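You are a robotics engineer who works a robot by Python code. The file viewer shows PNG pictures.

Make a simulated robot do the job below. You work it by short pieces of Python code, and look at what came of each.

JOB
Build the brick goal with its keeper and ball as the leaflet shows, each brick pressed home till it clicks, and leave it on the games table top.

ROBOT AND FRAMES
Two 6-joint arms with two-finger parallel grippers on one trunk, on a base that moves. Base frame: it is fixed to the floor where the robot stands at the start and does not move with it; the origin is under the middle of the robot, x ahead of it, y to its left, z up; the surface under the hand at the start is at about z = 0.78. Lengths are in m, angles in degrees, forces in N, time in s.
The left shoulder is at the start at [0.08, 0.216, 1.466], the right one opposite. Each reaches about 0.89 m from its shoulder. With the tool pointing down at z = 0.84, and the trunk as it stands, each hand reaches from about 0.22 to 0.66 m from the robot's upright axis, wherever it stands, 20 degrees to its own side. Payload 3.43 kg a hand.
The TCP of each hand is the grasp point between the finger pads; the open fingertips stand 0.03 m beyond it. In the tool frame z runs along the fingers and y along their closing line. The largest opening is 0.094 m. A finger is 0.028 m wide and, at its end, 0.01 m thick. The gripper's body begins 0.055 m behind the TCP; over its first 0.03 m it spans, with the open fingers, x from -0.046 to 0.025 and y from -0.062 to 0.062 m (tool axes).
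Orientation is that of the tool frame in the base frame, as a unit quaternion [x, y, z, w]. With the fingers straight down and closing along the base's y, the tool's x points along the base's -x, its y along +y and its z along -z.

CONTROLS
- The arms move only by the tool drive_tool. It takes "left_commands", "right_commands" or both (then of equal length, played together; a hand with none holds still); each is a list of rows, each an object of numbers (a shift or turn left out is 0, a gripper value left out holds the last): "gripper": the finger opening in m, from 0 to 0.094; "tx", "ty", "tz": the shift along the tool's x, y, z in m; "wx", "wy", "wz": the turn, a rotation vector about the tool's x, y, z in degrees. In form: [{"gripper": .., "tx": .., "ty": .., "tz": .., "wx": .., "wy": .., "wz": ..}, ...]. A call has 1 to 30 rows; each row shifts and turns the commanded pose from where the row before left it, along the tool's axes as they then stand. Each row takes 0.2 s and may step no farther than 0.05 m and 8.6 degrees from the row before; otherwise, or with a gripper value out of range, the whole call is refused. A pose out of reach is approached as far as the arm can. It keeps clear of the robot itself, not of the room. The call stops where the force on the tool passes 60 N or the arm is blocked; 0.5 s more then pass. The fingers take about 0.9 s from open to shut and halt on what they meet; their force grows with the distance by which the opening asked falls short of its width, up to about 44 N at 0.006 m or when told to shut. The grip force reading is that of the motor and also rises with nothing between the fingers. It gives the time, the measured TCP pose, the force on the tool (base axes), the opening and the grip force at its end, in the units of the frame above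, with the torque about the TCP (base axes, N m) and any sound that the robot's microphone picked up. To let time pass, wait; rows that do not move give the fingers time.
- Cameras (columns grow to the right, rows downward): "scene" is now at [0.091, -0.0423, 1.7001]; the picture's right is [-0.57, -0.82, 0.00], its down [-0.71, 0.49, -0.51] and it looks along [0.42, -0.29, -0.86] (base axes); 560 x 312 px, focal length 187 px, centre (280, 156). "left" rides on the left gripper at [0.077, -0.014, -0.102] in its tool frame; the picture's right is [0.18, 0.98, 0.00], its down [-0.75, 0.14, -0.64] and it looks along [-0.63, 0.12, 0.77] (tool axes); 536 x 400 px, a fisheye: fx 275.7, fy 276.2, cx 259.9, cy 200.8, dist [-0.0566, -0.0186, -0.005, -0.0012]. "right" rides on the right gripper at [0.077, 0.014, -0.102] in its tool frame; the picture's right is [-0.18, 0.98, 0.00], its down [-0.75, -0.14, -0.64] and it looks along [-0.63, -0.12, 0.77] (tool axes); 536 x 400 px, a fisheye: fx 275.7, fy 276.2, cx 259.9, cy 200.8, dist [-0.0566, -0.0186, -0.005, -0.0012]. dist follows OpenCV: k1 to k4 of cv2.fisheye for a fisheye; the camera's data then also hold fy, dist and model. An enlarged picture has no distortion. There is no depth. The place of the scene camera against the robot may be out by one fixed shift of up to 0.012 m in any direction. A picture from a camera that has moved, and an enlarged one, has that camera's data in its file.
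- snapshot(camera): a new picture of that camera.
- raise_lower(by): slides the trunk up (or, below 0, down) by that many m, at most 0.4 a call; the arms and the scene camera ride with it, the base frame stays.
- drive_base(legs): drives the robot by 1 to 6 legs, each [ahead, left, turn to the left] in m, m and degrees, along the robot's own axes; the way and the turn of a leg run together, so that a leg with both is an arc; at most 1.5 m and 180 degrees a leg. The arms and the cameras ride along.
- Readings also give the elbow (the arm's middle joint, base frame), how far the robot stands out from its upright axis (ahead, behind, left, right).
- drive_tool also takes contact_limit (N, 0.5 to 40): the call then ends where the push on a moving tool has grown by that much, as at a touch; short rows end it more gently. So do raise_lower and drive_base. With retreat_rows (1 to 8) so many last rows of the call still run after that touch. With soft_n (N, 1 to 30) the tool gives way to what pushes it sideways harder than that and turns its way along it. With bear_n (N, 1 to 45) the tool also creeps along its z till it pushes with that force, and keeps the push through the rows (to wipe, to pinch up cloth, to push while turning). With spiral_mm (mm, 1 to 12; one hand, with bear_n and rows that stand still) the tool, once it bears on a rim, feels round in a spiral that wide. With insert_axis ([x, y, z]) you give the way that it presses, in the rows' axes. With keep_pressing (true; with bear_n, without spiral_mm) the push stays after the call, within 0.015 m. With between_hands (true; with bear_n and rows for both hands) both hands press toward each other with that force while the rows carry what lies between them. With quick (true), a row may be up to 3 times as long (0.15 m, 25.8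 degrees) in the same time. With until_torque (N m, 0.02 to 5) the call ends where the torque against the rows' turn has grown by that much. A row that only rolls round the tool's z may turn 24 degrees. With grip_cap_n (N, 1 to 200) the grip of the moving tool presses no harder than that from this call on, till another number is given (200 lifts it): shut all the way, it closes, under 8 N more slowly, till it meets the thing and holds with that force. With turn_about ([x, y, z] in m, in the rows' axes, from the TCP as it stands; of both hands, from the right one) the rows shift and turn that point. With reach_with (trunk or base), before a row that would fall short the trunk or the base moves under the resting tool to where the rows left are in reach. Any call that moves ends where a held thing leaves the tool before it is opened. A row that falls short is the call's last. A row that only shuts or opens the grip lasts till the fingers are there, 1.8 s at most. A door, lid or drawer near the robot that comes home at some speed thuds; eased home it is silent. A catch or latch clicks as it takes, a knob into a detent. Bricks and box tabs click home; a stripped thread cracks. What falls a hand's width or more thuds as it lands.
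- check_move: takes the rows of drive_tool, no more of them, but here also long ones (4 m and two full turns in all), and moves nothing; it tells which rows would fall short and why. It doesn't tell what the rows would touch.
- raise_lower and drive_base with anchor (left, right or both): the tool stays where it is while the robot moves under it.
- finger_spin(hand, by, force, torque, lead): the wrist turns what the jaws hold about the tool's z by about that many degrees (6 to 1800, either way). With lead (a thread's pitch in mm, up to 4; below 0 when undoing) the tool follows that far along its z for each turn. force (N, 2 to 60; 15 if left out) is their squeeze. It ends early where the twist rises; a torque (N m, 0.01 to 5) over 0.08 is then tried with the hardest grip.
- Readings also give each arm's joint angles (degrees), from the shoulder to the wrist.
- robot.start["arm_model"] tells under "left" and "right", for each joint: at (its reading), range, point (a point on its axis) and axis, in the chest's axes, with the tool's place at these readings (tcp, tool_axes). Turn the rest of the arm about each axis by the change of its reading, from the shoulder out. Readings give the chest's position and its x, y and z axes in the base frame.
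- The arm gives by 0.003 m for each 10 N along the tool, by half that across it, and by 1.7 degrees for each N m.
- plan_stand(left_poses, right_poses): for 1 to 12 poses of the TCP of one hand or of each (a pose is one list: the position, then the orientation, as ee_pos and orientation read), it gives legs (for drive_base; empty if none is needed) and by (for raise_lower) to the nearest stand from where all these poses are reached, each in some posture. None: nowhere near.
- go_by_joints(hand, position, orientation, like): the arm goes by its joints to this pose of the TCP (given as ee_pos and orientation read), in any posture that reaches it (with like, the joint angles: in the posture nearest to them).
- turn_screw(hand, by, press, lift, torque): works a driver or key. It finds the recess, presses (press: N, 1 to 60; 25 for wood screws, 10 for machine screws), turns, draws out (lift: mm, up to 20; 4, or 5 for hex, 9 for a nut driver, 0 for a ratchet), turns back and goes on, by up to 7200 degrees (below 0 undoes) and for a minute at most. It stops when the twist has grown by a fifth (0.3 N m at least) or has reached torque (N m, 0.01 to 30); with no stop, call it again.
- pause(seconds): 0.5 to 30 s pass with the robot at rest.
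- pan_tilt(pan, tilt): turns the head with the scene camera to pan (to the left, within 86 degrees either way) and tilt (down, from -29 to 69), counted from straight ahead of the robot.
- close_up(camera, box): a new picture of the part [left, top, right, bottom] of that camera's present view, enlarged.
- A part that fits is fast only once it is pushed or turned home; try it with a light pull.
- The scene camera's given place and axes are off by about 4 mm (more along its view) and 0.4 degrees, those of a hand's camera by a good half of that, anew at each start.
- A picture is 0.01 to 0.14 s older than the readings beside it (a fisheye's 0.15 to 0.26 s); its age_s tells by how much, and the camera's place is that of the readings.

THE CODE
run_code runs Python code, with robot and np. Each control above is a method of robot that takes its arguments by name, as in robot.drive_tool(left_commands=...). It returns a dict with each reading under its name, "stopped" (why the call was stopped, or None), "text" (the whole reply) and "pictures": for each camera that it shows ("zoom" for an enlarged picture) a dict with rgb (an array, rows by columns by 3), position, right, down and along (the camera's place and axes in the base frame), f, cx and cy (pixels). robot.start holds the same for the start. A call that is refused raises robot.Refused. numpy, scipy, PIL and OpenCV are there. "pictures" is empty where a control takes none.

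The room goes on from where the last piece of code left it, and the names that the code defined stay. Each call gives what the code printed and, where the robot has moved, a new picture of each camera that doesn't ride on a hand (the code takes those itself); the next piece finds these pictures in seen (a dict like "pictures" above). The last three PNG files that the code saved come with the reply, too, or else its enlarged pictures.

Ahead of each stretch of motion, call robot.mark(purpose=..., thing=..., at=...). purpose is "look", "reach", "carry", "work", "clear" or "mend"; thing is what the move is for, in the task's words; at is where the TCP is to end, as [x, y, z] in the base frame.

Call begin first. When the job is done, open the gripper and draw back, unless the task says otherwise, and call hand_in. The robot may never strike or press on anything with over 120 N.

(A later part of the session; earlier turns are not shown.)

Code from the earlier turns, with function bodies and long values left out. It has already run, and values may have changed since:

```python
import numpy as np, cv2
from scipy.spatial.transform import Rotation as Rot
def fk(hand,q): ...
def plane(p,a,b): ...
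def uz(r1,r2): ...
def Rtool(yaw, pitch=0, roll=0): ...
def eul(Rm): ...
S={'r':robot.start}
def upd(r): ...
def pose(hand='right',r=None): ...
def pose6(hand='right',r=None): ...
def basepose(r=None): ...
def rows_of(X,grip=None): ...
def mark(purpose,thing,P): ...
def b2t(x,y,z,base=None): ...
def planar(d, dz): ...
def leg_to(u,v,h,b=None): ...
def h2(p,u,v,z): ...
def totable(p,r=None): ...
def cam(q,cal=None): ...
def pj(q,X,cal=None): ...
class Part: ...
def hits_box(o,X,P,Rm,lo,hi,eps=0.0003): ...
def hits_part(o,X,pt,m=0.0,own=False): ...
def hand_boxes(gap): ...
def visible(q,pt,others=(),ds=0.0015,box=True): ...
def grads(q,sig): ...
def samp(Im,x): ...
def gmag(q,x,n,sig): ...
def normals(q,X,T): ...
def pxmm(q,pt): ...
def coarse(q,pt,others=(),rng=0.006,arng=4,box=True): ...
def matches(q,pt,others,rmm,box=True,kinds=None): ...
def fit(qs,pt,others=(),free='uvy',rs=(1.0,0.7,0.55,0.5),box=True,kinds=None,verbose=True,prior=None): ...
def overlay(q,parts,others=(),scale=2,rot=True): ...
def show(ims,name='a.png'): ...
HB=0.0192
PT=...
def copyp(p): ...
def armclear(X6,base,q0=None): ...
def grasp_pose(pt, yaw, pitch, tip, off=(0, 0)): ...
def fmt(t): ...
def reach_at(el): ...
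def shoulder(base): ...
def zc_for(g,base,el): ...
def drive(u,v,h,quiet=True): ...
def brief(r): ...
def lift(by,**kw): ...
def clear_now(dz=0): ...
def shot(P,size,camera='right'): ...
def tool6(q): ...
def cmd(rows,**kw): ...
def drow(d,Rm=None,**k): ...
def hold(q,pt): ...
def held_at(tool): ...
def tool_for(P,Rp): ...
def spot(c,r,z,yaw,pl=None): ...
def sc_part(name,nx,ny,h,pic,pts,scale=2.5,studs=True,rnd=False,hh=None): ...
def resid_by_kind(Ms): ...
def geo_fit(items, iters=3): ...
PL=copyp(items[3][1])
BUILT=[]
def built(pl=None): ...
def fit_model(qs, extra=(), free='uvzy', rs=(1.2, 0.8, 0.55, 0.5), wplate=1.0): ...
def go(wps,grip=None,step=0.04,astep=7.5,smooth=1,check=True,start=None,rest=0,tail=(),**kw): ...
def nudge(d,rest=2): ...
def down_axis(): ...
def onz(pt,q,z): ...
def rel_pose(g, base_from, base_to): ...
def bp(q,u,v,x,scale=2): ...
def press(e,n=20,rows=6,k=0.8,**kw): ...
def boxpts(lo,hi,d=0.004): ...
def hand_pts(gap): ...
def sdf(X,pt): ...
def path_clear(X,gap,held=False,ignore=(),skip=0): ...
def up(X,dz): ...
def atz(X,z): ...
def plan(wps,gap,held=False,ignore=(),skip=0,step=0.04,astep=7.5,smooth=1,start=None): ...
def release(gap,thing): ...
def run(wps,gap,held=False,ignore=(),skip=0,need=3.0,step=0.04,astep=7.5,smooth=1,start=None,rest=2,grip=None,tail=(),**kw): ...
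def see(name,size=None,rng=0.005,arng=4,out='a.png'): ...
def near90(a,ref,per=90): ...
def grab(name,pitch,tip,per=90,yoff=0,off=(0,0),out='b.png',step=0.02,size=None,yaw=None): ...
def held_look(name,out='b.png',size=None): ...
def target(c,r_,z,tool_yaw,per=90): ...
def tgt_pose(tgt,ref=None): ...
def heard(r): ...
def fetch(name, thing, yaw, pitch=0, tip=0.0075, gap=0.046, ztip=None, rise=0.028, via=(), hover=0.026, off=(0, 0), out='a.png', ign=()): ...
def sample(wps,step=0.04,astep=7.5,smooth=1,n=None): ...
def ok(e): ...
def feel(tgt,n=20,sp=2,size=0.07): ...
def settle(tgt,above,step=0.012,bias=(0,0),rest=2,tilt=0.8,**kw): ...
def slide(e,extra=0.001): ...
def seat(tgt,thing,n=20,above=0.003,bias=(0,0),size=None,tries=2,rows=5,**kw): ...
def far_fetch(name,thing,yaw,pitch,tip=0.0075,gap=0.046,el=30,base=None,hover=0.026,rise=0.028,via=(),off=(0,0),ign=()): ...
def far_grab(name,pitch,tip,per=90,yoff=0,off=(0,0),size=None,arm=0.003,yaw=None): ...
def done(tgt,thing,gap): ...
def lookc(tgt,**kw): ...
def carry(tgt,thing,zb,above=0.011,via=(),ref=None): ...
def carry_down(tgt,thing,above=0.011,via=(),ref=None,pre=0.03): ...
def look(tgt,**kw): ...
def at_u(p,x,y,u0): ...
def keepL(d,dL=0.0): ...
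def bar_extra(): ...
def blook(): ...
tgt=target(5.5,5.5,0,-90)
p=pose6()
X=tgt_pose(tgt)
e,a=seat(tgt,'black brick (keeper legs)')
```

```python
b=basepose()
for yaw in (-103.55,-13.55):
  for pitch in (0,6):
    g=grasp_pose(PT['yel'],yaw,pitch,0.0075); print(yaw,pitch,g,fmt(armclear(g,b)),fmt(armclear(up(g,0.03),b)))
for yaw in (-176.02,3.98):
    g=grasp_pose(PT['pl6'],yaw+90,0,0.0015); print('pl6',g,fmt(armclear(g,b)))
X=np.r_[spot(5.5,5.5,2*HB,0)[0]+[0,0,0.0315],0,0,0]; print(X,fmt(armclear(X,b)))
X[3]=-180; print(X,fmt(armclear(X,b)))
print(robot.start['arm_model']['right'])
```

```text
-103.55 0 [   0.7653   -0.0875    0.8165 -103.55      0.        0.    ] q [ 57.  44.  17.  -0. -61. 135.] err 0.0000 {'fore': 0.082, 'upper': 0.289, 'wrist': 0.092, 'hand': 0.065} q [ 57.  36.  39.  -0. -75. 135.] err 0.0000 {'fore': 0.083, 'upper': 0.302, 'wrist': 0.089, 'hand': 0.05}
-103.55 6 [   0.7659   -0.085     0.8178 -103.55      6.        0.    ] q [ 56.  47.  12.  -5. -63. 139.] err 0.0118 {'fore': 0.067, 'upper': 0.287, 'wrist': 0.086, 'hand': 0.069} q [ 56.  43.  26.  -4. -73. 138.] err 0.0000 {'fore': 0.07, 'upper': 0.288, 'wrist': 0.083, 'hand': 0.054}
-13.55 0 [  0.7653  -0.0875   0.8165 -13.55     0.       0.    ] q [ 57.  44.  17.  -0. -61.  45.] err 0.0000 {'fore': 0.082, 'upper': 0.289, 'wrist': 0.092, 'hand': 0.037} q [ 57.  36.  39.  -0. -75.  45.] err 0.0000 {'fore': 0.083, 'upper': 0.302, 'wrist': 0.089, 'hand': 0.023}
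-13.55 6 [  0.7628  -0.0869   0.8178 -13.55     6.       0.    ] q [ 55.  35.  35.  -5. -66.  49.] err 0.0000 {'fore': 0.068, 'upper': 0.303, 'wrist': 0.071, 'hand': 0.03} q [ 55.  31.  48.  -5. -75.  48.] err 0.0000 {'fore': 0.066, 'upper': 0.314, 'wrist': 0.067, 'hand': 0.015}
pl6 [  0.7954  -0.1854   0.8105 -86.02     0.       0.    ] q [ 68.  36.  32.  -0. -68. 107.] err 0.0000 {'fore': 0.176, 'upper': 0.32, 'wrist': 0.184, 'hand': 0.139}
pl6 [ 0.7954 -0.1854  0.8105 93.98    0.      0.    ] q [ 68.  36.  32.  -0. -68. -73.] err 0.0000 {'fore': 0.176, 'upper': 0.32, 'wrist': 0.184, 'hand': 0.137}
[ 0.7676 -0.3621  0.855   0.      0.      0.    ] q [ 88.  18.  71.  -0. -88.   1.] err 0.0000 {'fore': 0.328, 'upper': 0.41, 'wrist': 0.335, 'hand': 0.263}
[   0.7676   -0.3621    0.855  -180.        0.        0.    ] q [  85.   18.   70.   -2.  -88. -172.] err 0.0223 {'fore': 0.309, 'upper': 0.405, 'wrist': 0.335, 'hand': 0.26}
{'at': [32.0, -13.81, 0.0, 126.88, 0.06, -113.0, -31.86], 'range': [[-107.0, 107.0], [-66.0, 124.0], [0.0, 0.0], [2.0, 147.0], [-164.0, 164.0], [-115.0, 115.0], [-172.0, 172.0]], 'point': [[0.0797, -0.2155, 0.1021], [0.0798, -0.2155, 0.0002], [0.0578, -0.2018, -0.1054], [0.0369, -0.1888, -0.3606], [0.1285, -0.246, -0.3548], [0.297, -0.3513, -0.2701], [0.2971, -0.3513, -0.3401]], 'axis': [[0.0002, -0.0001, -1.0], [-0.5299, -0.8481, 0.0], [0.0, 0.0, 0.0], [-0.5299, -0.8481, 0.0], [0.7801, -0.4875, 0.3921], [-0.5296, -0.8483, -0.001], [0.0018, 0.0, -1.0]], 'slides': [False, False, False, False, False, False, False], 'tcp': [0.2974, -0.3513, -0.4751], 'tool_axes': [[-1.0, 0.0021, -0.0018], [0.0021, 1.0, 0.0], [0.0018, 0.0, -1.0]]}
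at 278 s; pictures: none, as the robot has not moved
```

```python
done(tgt,'black brick (keeper legs)',0.040)
pt=far_fetch('yel','yellow brick (keeper body)',-103.55,0,el=48,rise=0.035)
```

```text
t 278.3 hand [  0.768   -0.3576   0.8254 -90.4615   9.0412   0.2194] F [ 0.0849 -0.5028  2.5   ] gap 0.0303 grip 43.9 zc 1.4403 q [ 83.4  18.8  62.9  -9.1 -82.7  97.4] stops so far: 2
  grasp [   0.7653   -0.0875    0.8165 -103.55      0.        0.    ] zc 1.391265877329477 q [ 57.  33.  48.  -0. -81. 135.] err 0.0000 {'fore': 0.084, 'upper': 0.29, 'wrist': 0.092, 'hand': 0.065}
  rows 11 clear [(3.6, 'blk3'), (7.9, 'plate'), (17.9, 'table'), (18.8, 'bar')]
  t 281.4 hand [   0.7671   -0.0877    0.8643 -103.663    -0.0533   -0.1015] F [ 0.1291 -0.0577  0.5   ] gap 0.0465 grip 0.1 zc 1.4405 q [ 57.2  33.4  47.    0.1 -80.4 135.4] stops so far: 2
  t 282.3 hand [   0.7662   -0.0882    0.8422 -103.5616   -0.0534   -0.1014] F [0.5826 0.4366 0.6   ] gap 0.0465 grip 0.0 zc 1.4203 q [ 57.2  33.3  46.9   0.1 -80.2 135.3] stops so far: 2
yel [763.42 -90.45 779.88] ypr [-12.84   0.     0.  ] n 374/402 med 0.08 mm
at 282 s; pictures: scene, a.png
```

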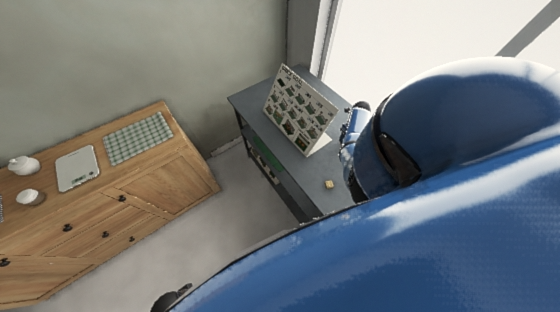

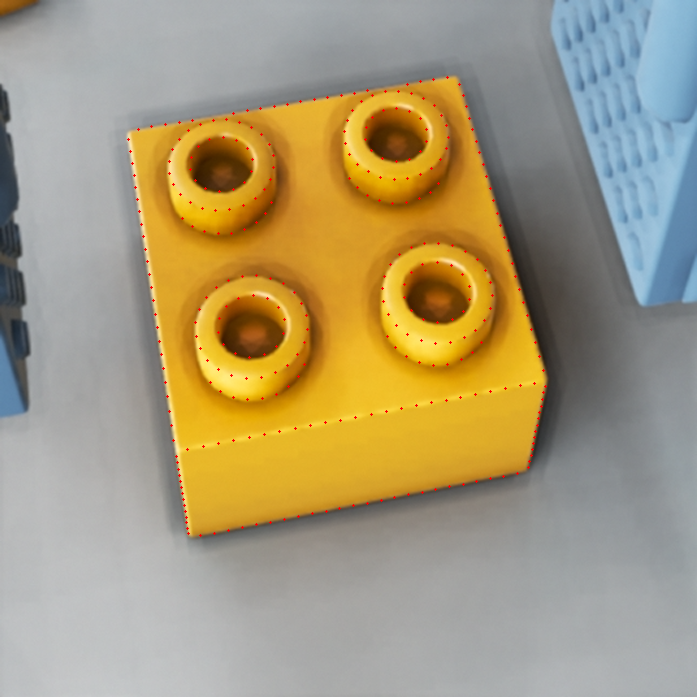

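```python
grab('yel',0,0.0075)
tgt=target(5.5,5.5,HB,-90); print(tgt)
e,a=carry(tgt,'yellow brick (keeper body)',0.826)
```

```text
rows 4 clear [(6.9, 'yel'), (7.6, 'table'), (25.9, 'pl6'), (74.2, 'leaflet')]
  t 284.3 hand [   0.7625   -0.0894    0.8157 -102.8941    0.0942   -0.3102] F [-0.992  -0.4858  1.3   ] gap 0.0301 grip 43.9 zc 1.4203 q [ 57.2  35.1  38.7   0.1 -74.  134.8] stops so far: 2
yel [763.41 -89.61 779.31] ypr [-13.53   0.     0.  ] n 316/338 med 0.10 mm
held in tool [ 0.67  0.07 36.98]
  tool [   0.7633   -0.0902    0.8163 -102.9629    0.1247   -0.111 ]
(5.5, 5.5, 0.0192, 0.0)
  rows 13 clear [(6.7, 'blk3'), (13.7, 'table'), (17.3, 'bar'), (25.9, 'plate')]
  t 287.4 hand [  0.7672  -0.3654   0.8531 -90.1299  -0.1241   0.2243] F [-0.0713  0.1868 -0.1   ] gap 0.0301 grip 43.8 zc 1.4203 q [ 88.4  16.2  76.    0.  -91.9  90.7] stops so far: 2
plate [ 768.55 -378.07  779.84] ypr [-0.47  0.   -0.  ] n 3356/3825 med 0.11
plate [ 768.57 -378.11  779.99] ypr [-0.43 -0.18 -0.3 ] n 3442/3824 med 0.09
yel [ 766.37 -363.21  815.76] ypr [-0.57 -0.26  0.41] n 322/338 med 0.07 mm
held in tool [ 0.99  0.12 36.74]
OFFSET mm [-1.77 -2.03 10.39] deg [ 0.41 -0.26 -0.14]
   corrected [-1.75 -1.85 10.75]
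at 287 s; pictures: scene, b.png, a.png
```

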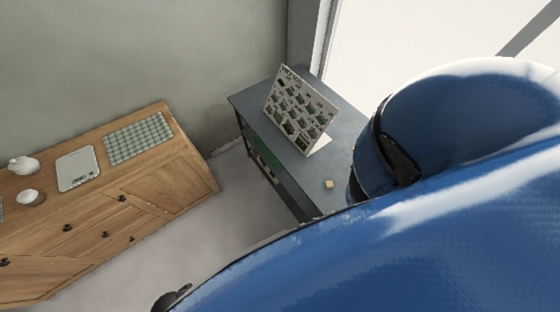

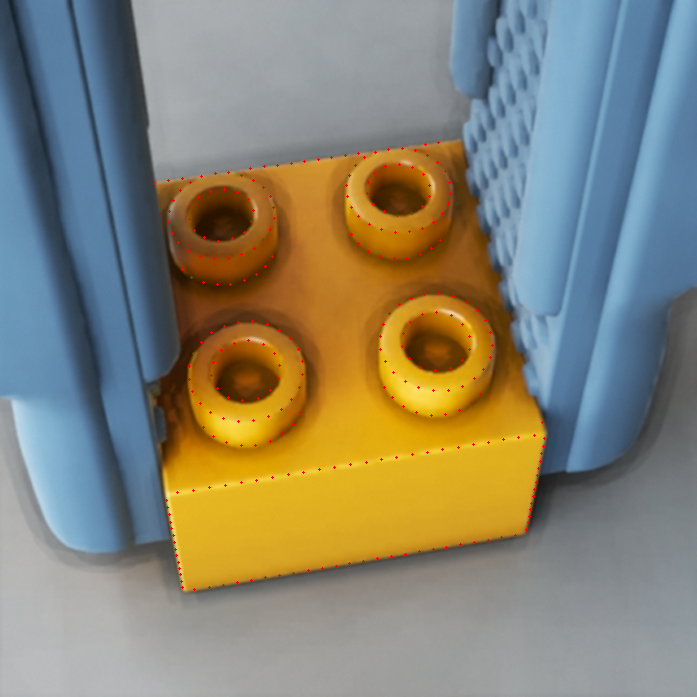

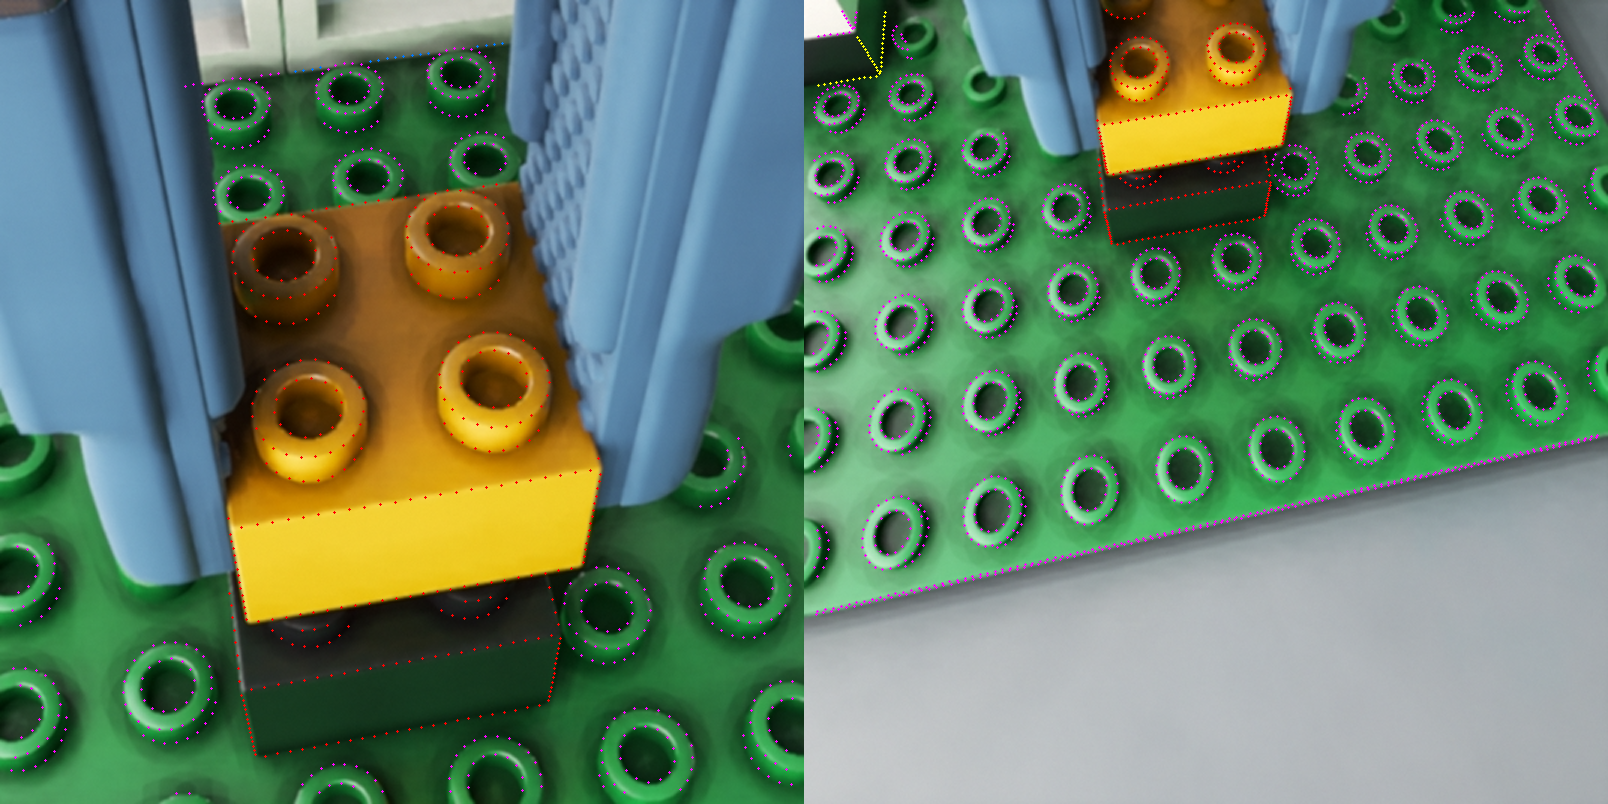

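```python
e,a=seat(tgt,'yellow brick (keeper body)'); print(ok(e))
```

```text
t 288.9 hand [  0.769   -0.3613   0.8465 -90.0358   0.0649   0.0944] F [-1.2943 -0.8154  3.6   ] gap 0.0301 grip 43.5 zc 1.4204 q [ 87.9  16.9  73.7  -0.1 -90.4  91.2] stops so far: 2
plate [ 768.43 -377.05  779.8 ] ypr [-0.39  0.   -0.  ] n 3258/3702 med 0.10
plate [ 768.44 -377.08  779.87] ypr [-0.35 -0.17 -0.17] n 3282/3691 med 0.09
yel [ 769.48 -358.79  809.33] ypr [-0.46 -0.27  0.24] n 316/337 med 0.08 mm
held in tool [ 1.03  0.09 36.9 ]
OFFSET mm [1.42 1.74 3.7 ] deg [ 0.24 -0.27 -0.11]
   corrected [1.46 1.94 4.05]
  t 290.2 hand [  0.7677  -0.365    0.846  -90.1297  -0.1537   0.3837] F [ 1.2994 -0.039   2.6   ] gap 0.0301 grip 43.5 zc 1.4203 q [ 88.3  16.5  74.1   0.1 -90.3  90.8] stops so far: 2
plate [ 767.94 -378.02  778.92] ypr [-0.33  0.    0.  ] n 3355/3780 med 0.12
plate [ 767.95 -378.08  779.03] ypr [-0.3  -0.14 -0.31] n 3403/3781 med 0.10
yel [ 767.53 -361.02  807.54] ypr [-0.47 -0.38  0.39] n 313/336 med 0.08 mm
held in tool [ 1.27  0.12 36.8 ]
OFFSET mm [-0.13  0.09  2.56] deg [ 0.38 -0.38 -0.16]
   corrected [-0.1   0.28  2.91]
  t 291.6 hand [  0.7682  -0.3637   0.8425 -90.1305   0.1002   0.3484] F [-1.4167  2.028  19.7   ] gap 0.0301 grip 44.3 zc 1.4199 q [ 88.1  17.   72.5  -0.1 -89.3  91. ] heard: click stops so far: 2
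plate [ 768.86 -377.82  780.61] ypr [-0.29  0.    0.  ] n 3239/3623 med 0.09
plate [ 768.86 -377.84  780.66] ypr [-0.28 -0.08 -0.12] n 3262/3621 med 0.09
yel [ 768.64 -361.42  805.76] ypr [-0.45 -0.41  0.14] n 280/298 med 0.09 mm
held in tool [ 1.2   0.13 37.32]
OFFSET mm [-0.09 -0.08 -1.86] deg [ 0.14 -0.41 -0.17]
   corrected [-0.06  0.12 -1.52]
False
at 292 s; pictures: scene, c.png
```

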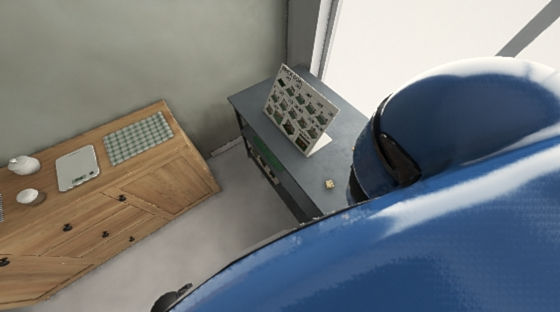

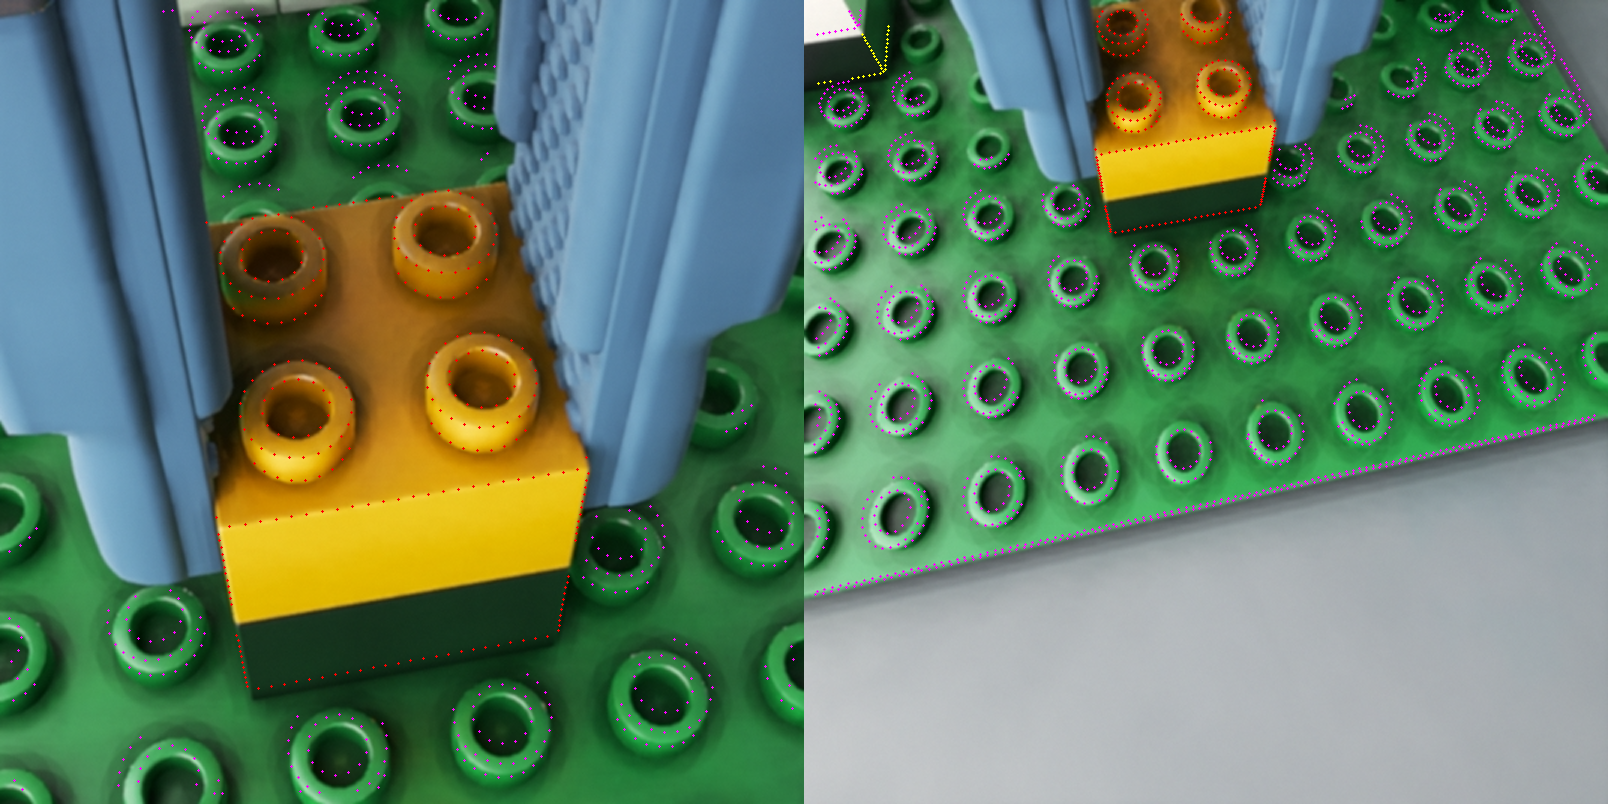

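```python
e,a=look(tgt,size=0.07,name='c.png'); print(ok(e))
```

```text
plate [ 768.88 -377.59  781.1 ] ypr [-0.29  0.   -0.  ] n 3021/3379 med 0.10
plate [ 768.89 -377.61  781.15] ypr [-0.27 -0.11 -0.12] n 3052/3386 med 0.09
yel [ 768.53 -361.02  809.52] ypr [-0.97 -0.39  0.14] n 196/309 med 0.14 mm
held in tool [ 1.41  0.06 34.51]
OFFSET mm [-0.19 -0.05 -0.14] deg [ 0.13 -0.39 -0.7 ]
   corrected [-0.15  0.16  0.2 ]
True
at 292 s; pictures: c.png
```

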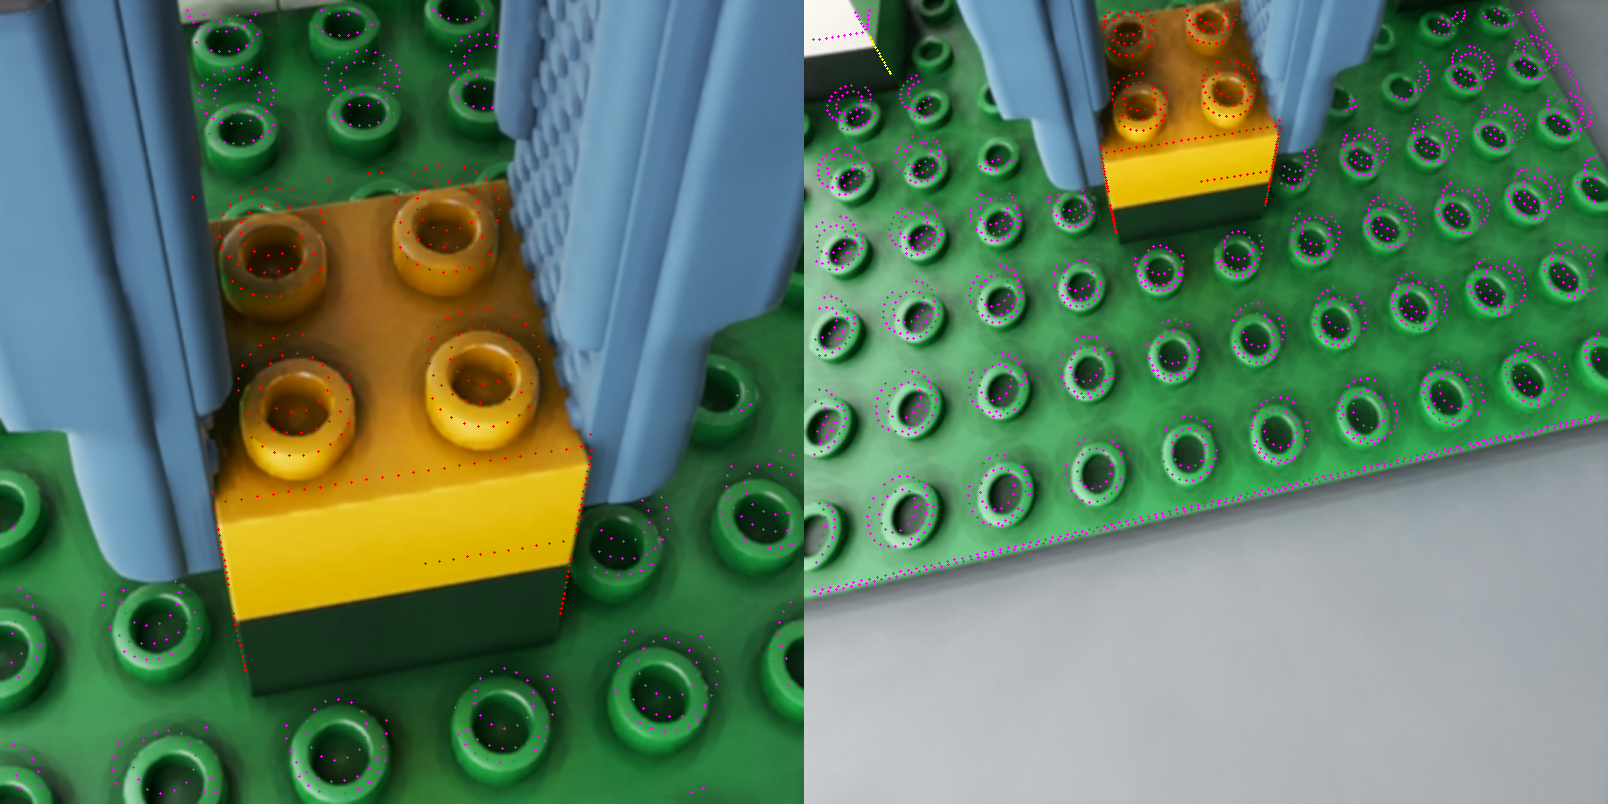

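```python
print(pose6(),tool6(S['q']),S['q']['read'][0],[ (q_['o0'],q_['age_s']) for q_ in S['qs']])
q=shot(spot(*tgt)[0]+[0,0,0.01],0.07); print(tool6(q),q['o0'])
```

```text
[  0.7682  -0.3637   0.8425 -90.1305   0.1002   0.3484] [  0.7683  -0.3624   0.845  -89.9685  -0.0067   0.279 ] [ 0.7682 -0.3637  0.8425] [(array([ 0.7824, -0.2865,  0.9443]), 0.214), (array([ 0.7824, -0.2865,  0.9443]), 0.214)]
[  0.7684  -0.363    0.8423 -89.9687   0.1101   0.3881] [ 0.7824 -0.2865  0.9443]
at 292 s; pictures: 612_zoom.png
```

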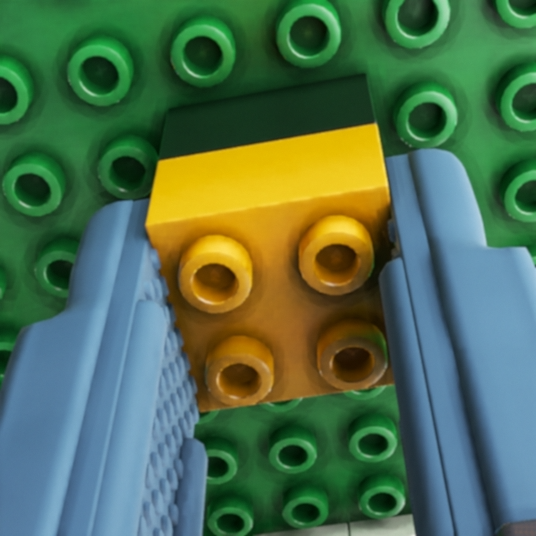

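```python
print(np.linalg.svd(PL.R)[1], np.linalg.svd(S['H'][1])[1])
def orth(M):
    U,_,Vt=np.linalg.svd(M); return U@Vt
def _look(tgt,size=0.08,rng=0.003,hfree=None,name='a.png',hsize=None,extra=()):
    PL.R=orth(PL.R); S['H']=(S['H'][0],orth(S['H'][1]))
    P,Rp=spot(*tgt); h=held_at(pose()); hfree=hfree or ('uvz' if h.rnd else 'uvzy')
    qh=shot(h.P+[0,0,h.h*0.6],hsize or size); h=held_at(qh['tool'])
    o=cam(qh)[0]; back=np.r_[(o-P)[:2],0]; back/=np.linalg.norm(back)
    qp=shot(np.r_[P[:2],PL.P[2]+PL.h]+back*S.get('back',0.04),0.12); qs=[qp,qh]+[shot(x,s_) for x,s_ in extra]
    if rng: coarse(qp,PL,[h]+built(),rng=rng,arng=0.6)
    fit_model(qs,[h],rs=(1.2,0.8)); fit_model(qs,[h],free='uvzrpy',rs=(0.7,0.5,0.5)); PL.R=orth(PL.R)
    Rz=Rot.from_euler('z',PL.ypr()[0],degrees=True).as_matrix(); Rf=Rz@PL.R.T
    if np.degrees(np.linalg.norm(Rot.from_matrix(Rf).as_rotvec()))>1.2: print('PLATE TILTED?')
    PL.P=Rf@(PL.P-o)+o; PL.R=Rz
    for q_ in qs:
        q_['Rc0']=Rf@q_['Rc0']; q_['tool']=(Rf@(q_['tool'][0]-o)+o,Rf@q_['tool'][1])
    h=held_at(qh['tool']); fit([qh]+qs[2:],h,built(),free=hfree); hold(qh,h)
    P,Rp=spot(*tgt); e=h.P-P; a=Rot.from_matrix(h.R@Rp.T).as_rotvec(degrees=True)
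    print('OFFSET mm',np.round(e*1000,2),'deg',np.round(a,2))
    show([overlay(qh,[h]+built()+[PL],scale=1.5),overlay(qp,[h]+built()+[PL],scale=1.5)],name)
    S['q']=qh; S['qs']=qs; return e,a
PL.R=Rot.from_euler('z',-0.3,degrees=True).as_matrix(); PL.P=np.array([0.7686,-0.3778,0.7793])
S['H']=(np.array([0.0012,0.0001,0.0369]),orth(S['H'][1]))
for bp_ in BUILT: bp_[0].R=orth(bp_[0].R)
e,a=look(tgt,size=0.07,name='c.png'); e,a=look(tgt,size=0.07,name='c.png'); print(ok(e))
```

```text
[0.9898 0.9894 0.9462] [0.9803 0.9796 0.8984]
plate [ 768.82 -378.04  780.04] ypr [-0.29  0.    0.  ] n 3284/3692 med 0.10
plate [ 768.83 -378.07  780.1 ] ypr [-0.27 -0.11 -0.16] n 3304/3690 med 0.09
yel [ 768.5  -361.82  805.44] ypr [-0.42 -0.39  0.18] n 322/339 med 0.08 mm
held in tool [ 0.91  0.09 36.72]
OFFSET mm [-0.09 -0.21 -0.02] deg [ 0.18 -0.39 -0.15]
   corrected [-0.06 -0.01  0.32]
plate [ 768.83 -378.07  780.05] ypr [-0.29  0.    0.  ] n 3329/3721 med 0.10
plate [ 768.83 -378.1   780.1 ] ypr [-0.27 -0.1  -0.14] n 3344/3716 med 0.09
yel [ 768.52 -361.9   805.43] ypr [-0.44 -0.4   0.15] n 317/339 med 0.08 mm
held in tool [ 0.89  0.08 36.76]
OFFSET mm [-0.11 -0.19 -0.07] deg [ 0.15 -0.4  -0.17]
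   corrected [-0.08  0.01  0.27]
True
at 292 s; pictures: c.png
```

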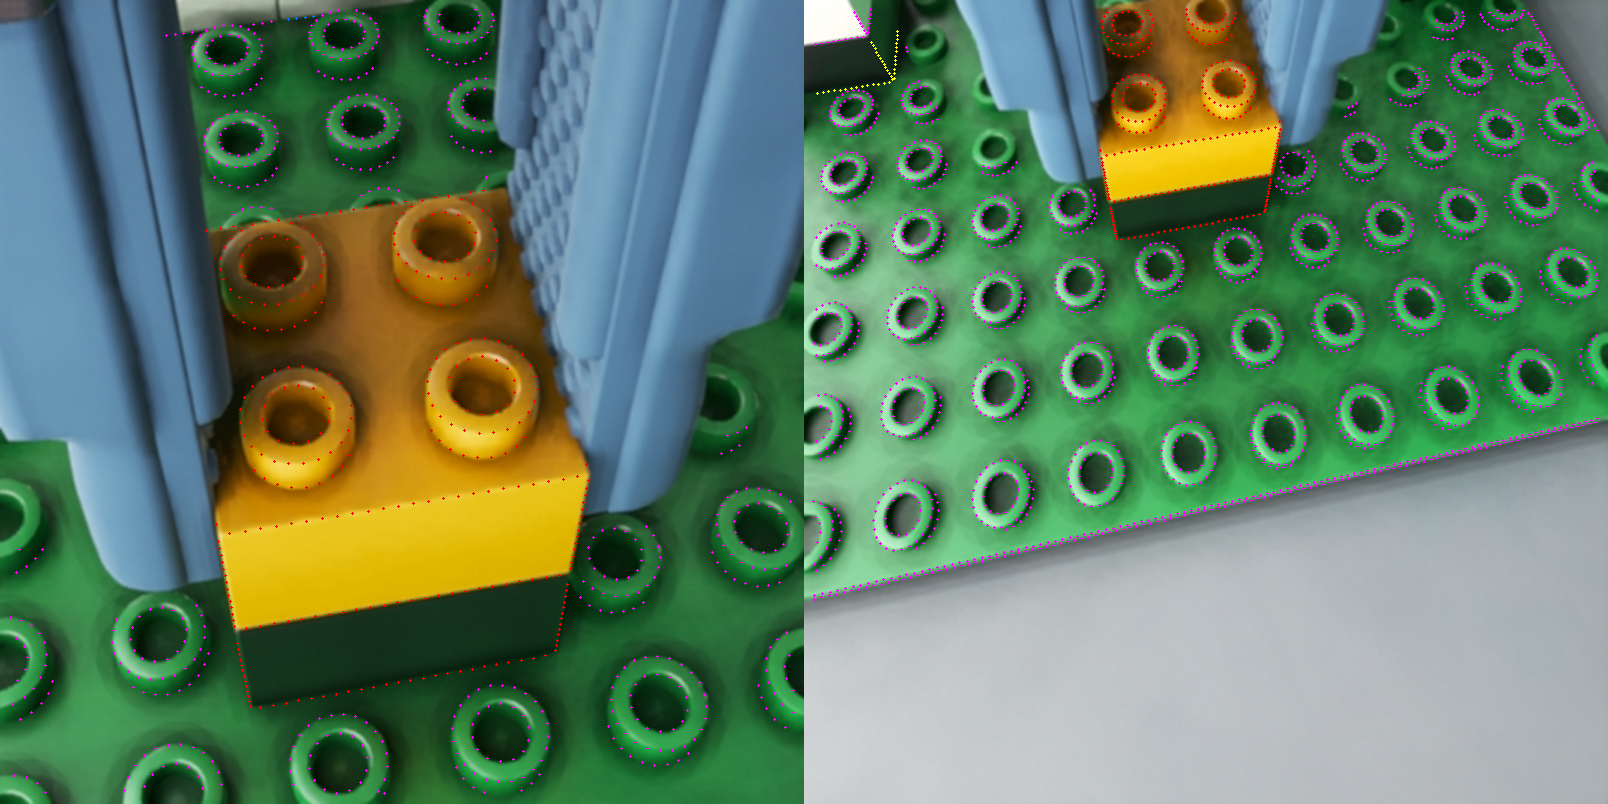

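```python
done(tgt,'yellow brick (keeper body)',0.040)
pt=fetch('pl6','2x6 plate (keeper arms)',-86.0,tip=0.0015,hover=0.02)
```

```text
t 292.6 hand [  0.7682  -0.3638   0.8425 -90.1304   0.1298   0.189 ] F [-0.0051  0.8544  0.2   ] gap 0.0301 grip 43.3 zc 1.4204 q [ 88.2  16.6  73.4  -0.1 -89.8  90.9] stops so far: 2
  rows 9 clear [(3.9, 'yel'), (10.8, 'blk3'), (12.8, 'pl6'), (16.1, 'bar')]
  t 295.6 hand [  0.7937  -0.1855   0.8303 -85.6809   0.0234  -0.1603] F [ 0.3958  0.3652 -0.5   ] gap 0.0465 grip 0.1 zc 1.4205 q [ 68.   29.6  50.8  -0.1 -80.5 106.8] stops so far: 2
pl6 [ 793.88 -187.19  780.84] ypr [-86.27   0.     0.  ] n 865/949 med 0.09 mm
at 296 s; pictures: scene, a.png
```

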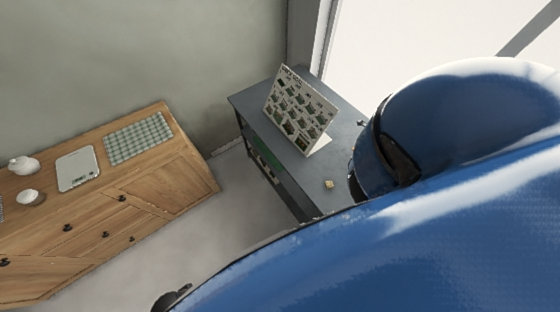

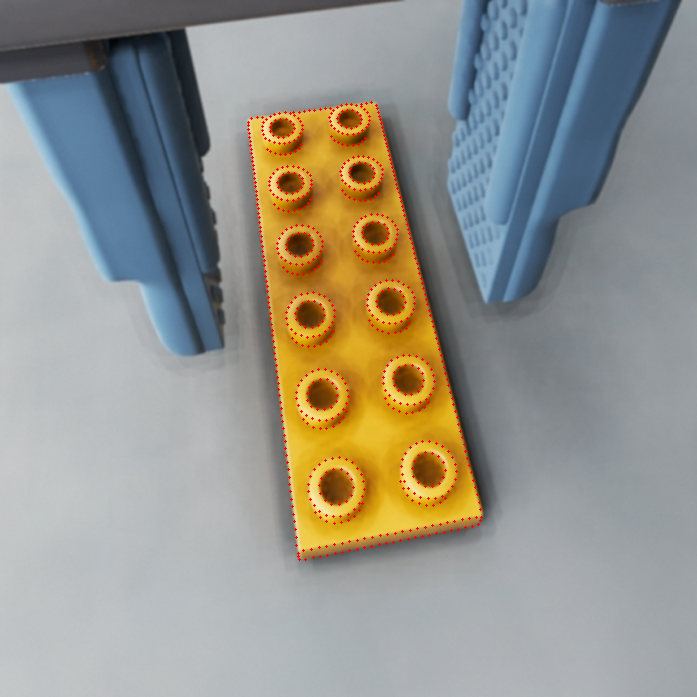

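```python
grab('pl6',0,0.0012,per=180,step=0.012)
tgt=target(5.5,5.5,2*HB,0); X=tgt_pose(tgt); print(tgt,X)
```

```text
rows 4 clear [(2.2, 'table'), (7.4, 'pl6'), (82.2, 'or2'), (94.5, 'plate')]
  t 297.6 hand [  0.7931  -0.1869   0.8117 -86.6654  -0.3697   0.2708] F [-0.5877  0.4178  1.1   ] gap 0.0307 grip 44.2 zc 1.4205 q [ 68.3  30.6  45.8   0.2 -76.1 107.3] stops so far: 2
pl6 [ 793.53 -188.02  780.3 ] ypr [-86.66   0.     0.  ] n 753/852 med 0.09 mm
held in tool [-0.02  0.18 31.45]
  tool [  0.7933  -0.1881   0.8118 -86.4552  -0.1627   0.1148]
(5.5, 5.5, 0.0384, 0.0) [ 0.7687 -0.362   0.8562 -0.0712 -0.1627  0.1148]
at 298 s; pictures: scene, b.png
```

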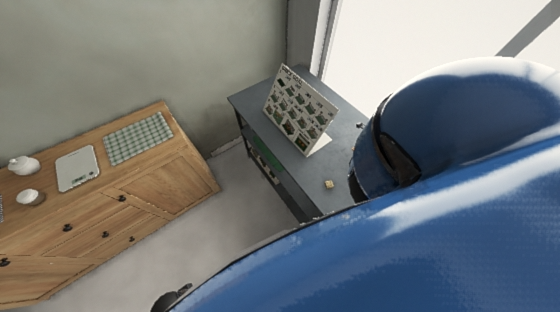

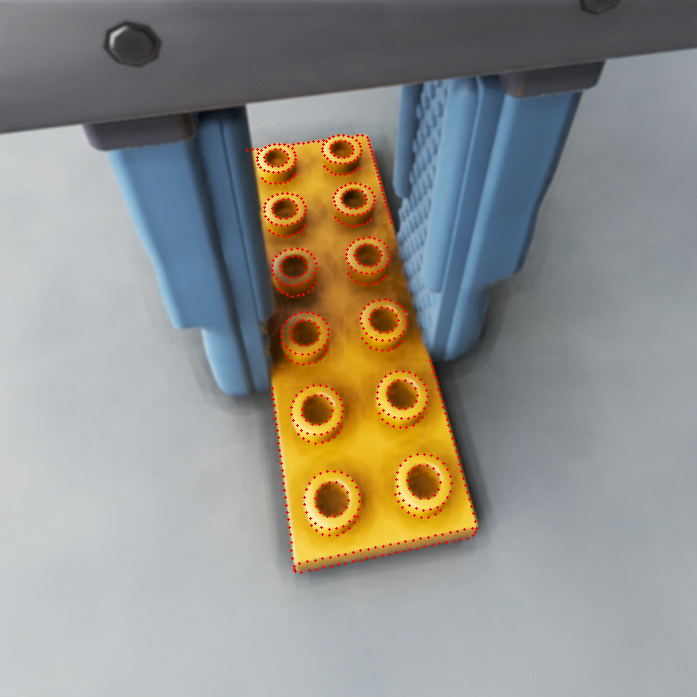

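```python
mark('carry','2x6 plate (keeper arms)',X); p=pose6()
w1=up(p,0.03); w2=X+np.array([0.004,0.05,0.014,0,0,0]); w3=X+np.array([0,0.006,0.011,0,0,0])
run([w1,w2,w3],S['r']['right_finger_gap'],held=True,skip=0.012,step=0.03,rest=3)
e,a=lookc(tgt)
```

```text
rows 18 clear [(6.9, 'yel'), (7.3, 'bar'), (14.8, 'table'), (26.1, 'blk3')]
  t 301.9 hand [ 0.7707 -0.3565  0.8701  0.2806 -0.3792  0.1639] F [0.3159 0.0136 0.1   ] gap 0.0307 grip 44.0 zc 1.4205 q [ 87.4  17.3  77.4   0.1 -95.1   1.5] stops so far: 2
plate [ 767.08 -379.33  779.45] ypr [-0.36  0.    0.  ] n 4171/4692 med 0.11
plate [ 767.12 -379.3   779.39] ypr [-0.33 -0.12  0.33] n 4229/4689 med 0.10
pl6 [ 770.31 -357.75  837.31] ypr [-0.04  0.27 -0.33] n 751/851 med 0.09 mm
held in tool [-0.14  0.08 31.46]
OFFSET mm [ 3.5   6.65 13.07] deg [-0.33  0.27  0.29]
   corrected [ 3.32  6.7  13.42]
at 302 s; pictures: scene, a.png
```

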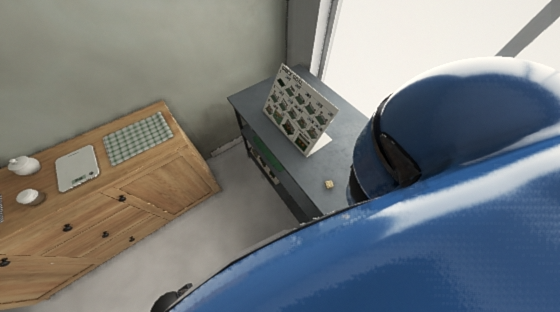

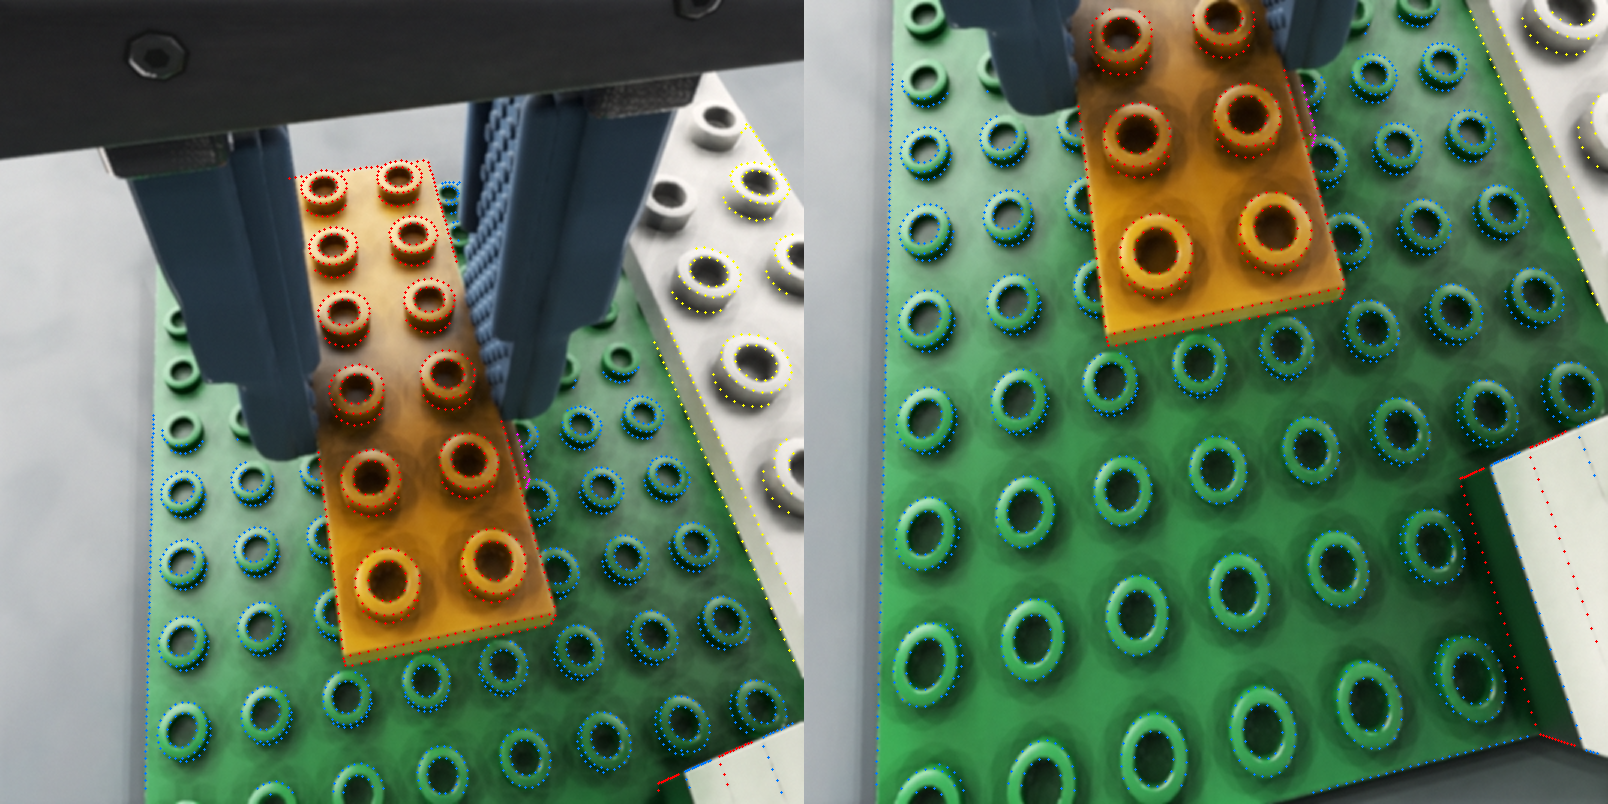

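```python
e,a=seat(tgt,'2x6 plate (keeper arms)',tries=1); print(ok(e))
```

```text
t 303.4 hand [ 0.7681 -0.3636  0.8604  0.1676 -0.1539  0.2048] F [-0.3975  1.882   4.4   ] gap 0.0307 grip 44.0 zc 1.4206 q [ 88.1  16.8  76.4   0.1 -93.5   0.7] stops so far: 2
plate [ 766.9  -379.88  779.88] ypr [-0.27  0.    0.  ] n 4115/4691 med 0.11
plate [ 766.91 -379.85  779.75] ypr [-0.25 -0.01  0.28] n 4197/4668 med 0.10
pl6 [ 767.89 -363.61  829.18] ypr [-0.02  0.03 -0.32] n 748/851 med 0.09 mm
held in tool [-0.1   0.09 31.41]
OFFSET mm [0.92 1.14 4.49] deg [-0.32  0.03  0.23]
   corrected [0.72 1.18 4.83]
  t 304.7 hand [ 0.7665 -0.3653  0.8592  0.0344 -0.267   0.184 ] F [1.1074 0.744  2.7   ] gap 0.0307 grip 44.3 zc 1.4205 q [ 88.3  16.4  76.9   0.1 -93.5   0.6] stops so far: 2
plate [ 765.9  -379.15  780.43] ypr [-0.13  0.    0.  ] n 4091/4623 med 0.11
plate [ 765.92 -379.12  780.28] ypr [-0.11 -0.02  0.29] n 4158/4625 med 0.10
pl6 [ 765.63 -363.95  828.75] ypr [-0.1   0.08 -0.26] n 742/851 med 0.09 mm
held in tool [-0.1   0.12 31.45]
OFFSET mm [-0.26  0.09  3.55] deg [-0.26  0.08  0.01]
   corrected [-0.47  0.12  3.9 ]
  t 306.1 hand [ 0.7654 -0.3655  0.8564  0.0344 -0.175   0.3175] F [-2.4189  3.251  21.7   ] gap 0.0307 grip 43.9 zc 1.4207 q [ 88.4  16.8  75.4   0.2 -92.5   0.5] heard: click stops so far: 2
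plate [ 765.48 -381.08  779.07] ypr [-0.12  0.    0.  ] n 4077/4641 med 0.12
plate [ 765.52 -381.05  778.98] ypr [-0.1  -0.09  0.27] n 4187/4652 med 0.11
pl6 [ 765.02 -365.84  824.05] ypr [-0.09  0.02 -0.15] n 742/851 med 0.09 mm
held in tool [-0.14  0.07 31.4 ]
OFFSET mm [-0.23  0.05  0.27] deg [-0.15  0.02  0.  ]
   corrected [-0.44  0.09  0.61]
True
at 306 s; pictures: scene, c.png
```

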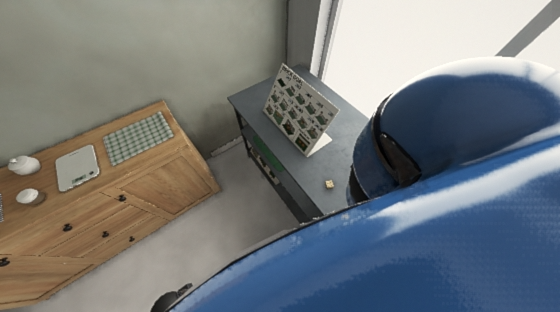

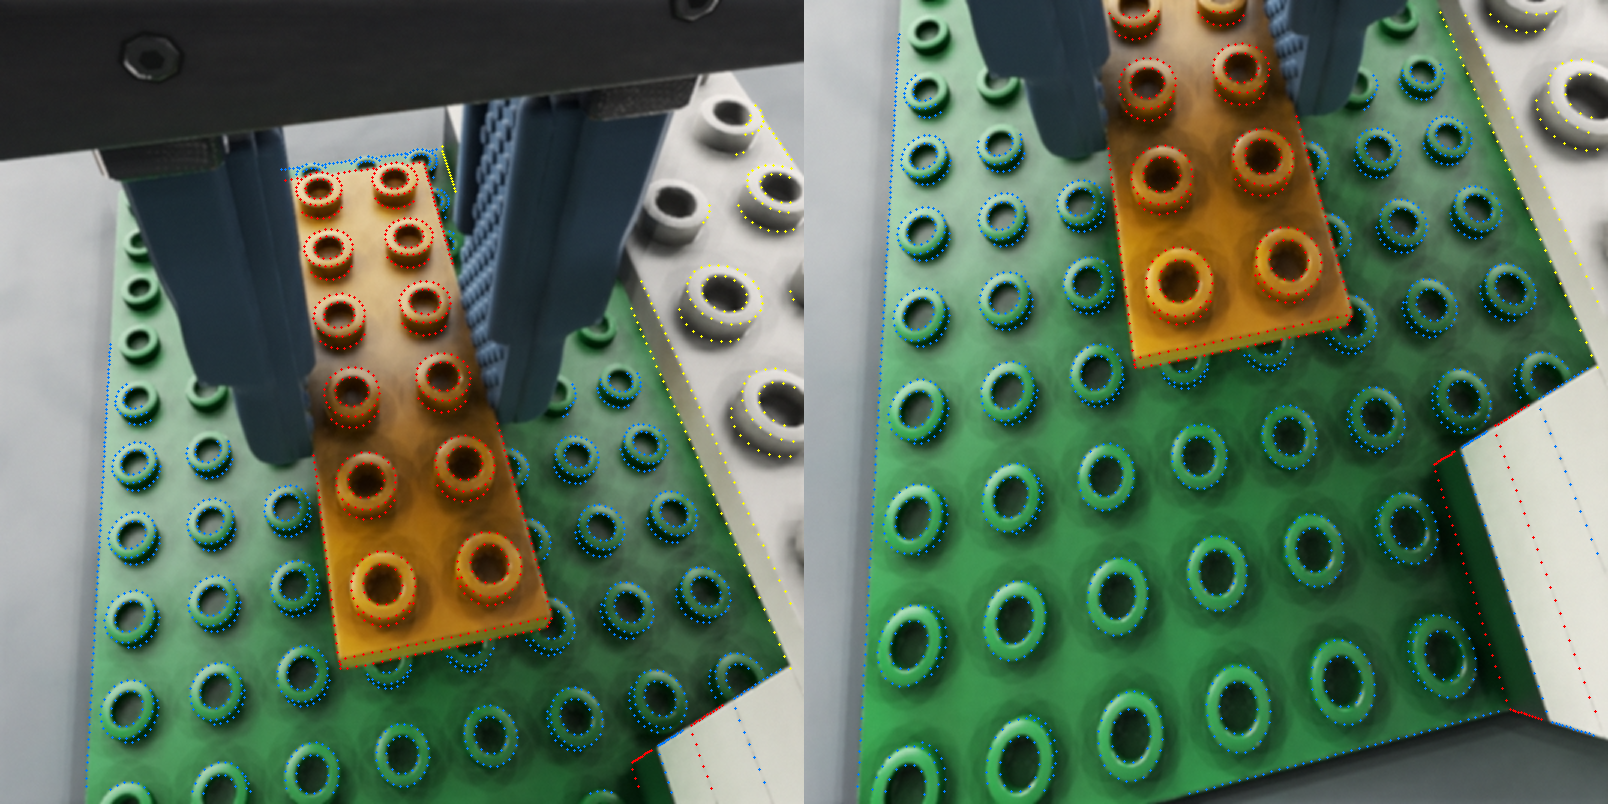

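```python
def chk(Xs):
    rows=rows_of(np.array([pose6()]+list(Xs))); return robot.check_move(right_commands=rows)['text']
b=basepose(); p=pose6()
for pitch in (0,8,12,15,20):
    g=grasp_pose(PT['tan'],-113.9,pitch,0.0075)
    print(pitch,fmt(armclear(g,b))); print('   ',chk([p+np.array([0,0.05,0.03,0,0,0]),up(g,0.03),g])[:420])
```

```text
0 q [ 54. -13. 103.  -0. -90. 149.] err 0.0000 {'fore': 0.224, 'upper': 0.523, 'wrist': 0.201, 'hand': 0.097}
    right hand would fall short: row 2, 3 (row 2: the arm would meet the robot's body; short by 0.014 m and 6.0 degrees; the last pose is in reach with the trunk moved by 0.05 m; with reach_with the robot looks for a place from which the rows are in reach)
8 q [ 51.  -9.  99.  -4. -97. 152.] err 0.0000 {'fore': 0.194, 'upper': 0.497, 'wrist': 0.183, 'hand': 0.081}
    every row is in reach
12 q [  50.   -7.   97.   -5. -101.  153.] err 0.0000 {'fore': 0.178, 'upper': 0.484, 'wrist': 0.173, 'hand': 0.073}
    every row is in reach
15 q [  49.   -5.   95.   -7. -103.  153.] err 0.0000 {'fore': 0.167, 'upper': 0.474, 'wrist': 0.165, 'hand': 0.066}
    every row is in reach
20 q [  47.   -2.   91.   -8. -107.  154.] err 0.0000 {'fore': 0.147, 'upper': 0.457, 'wrist': 0.147, 'hand': 0.054}
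    every row is in reach
at 306 s; pictures: scene
```

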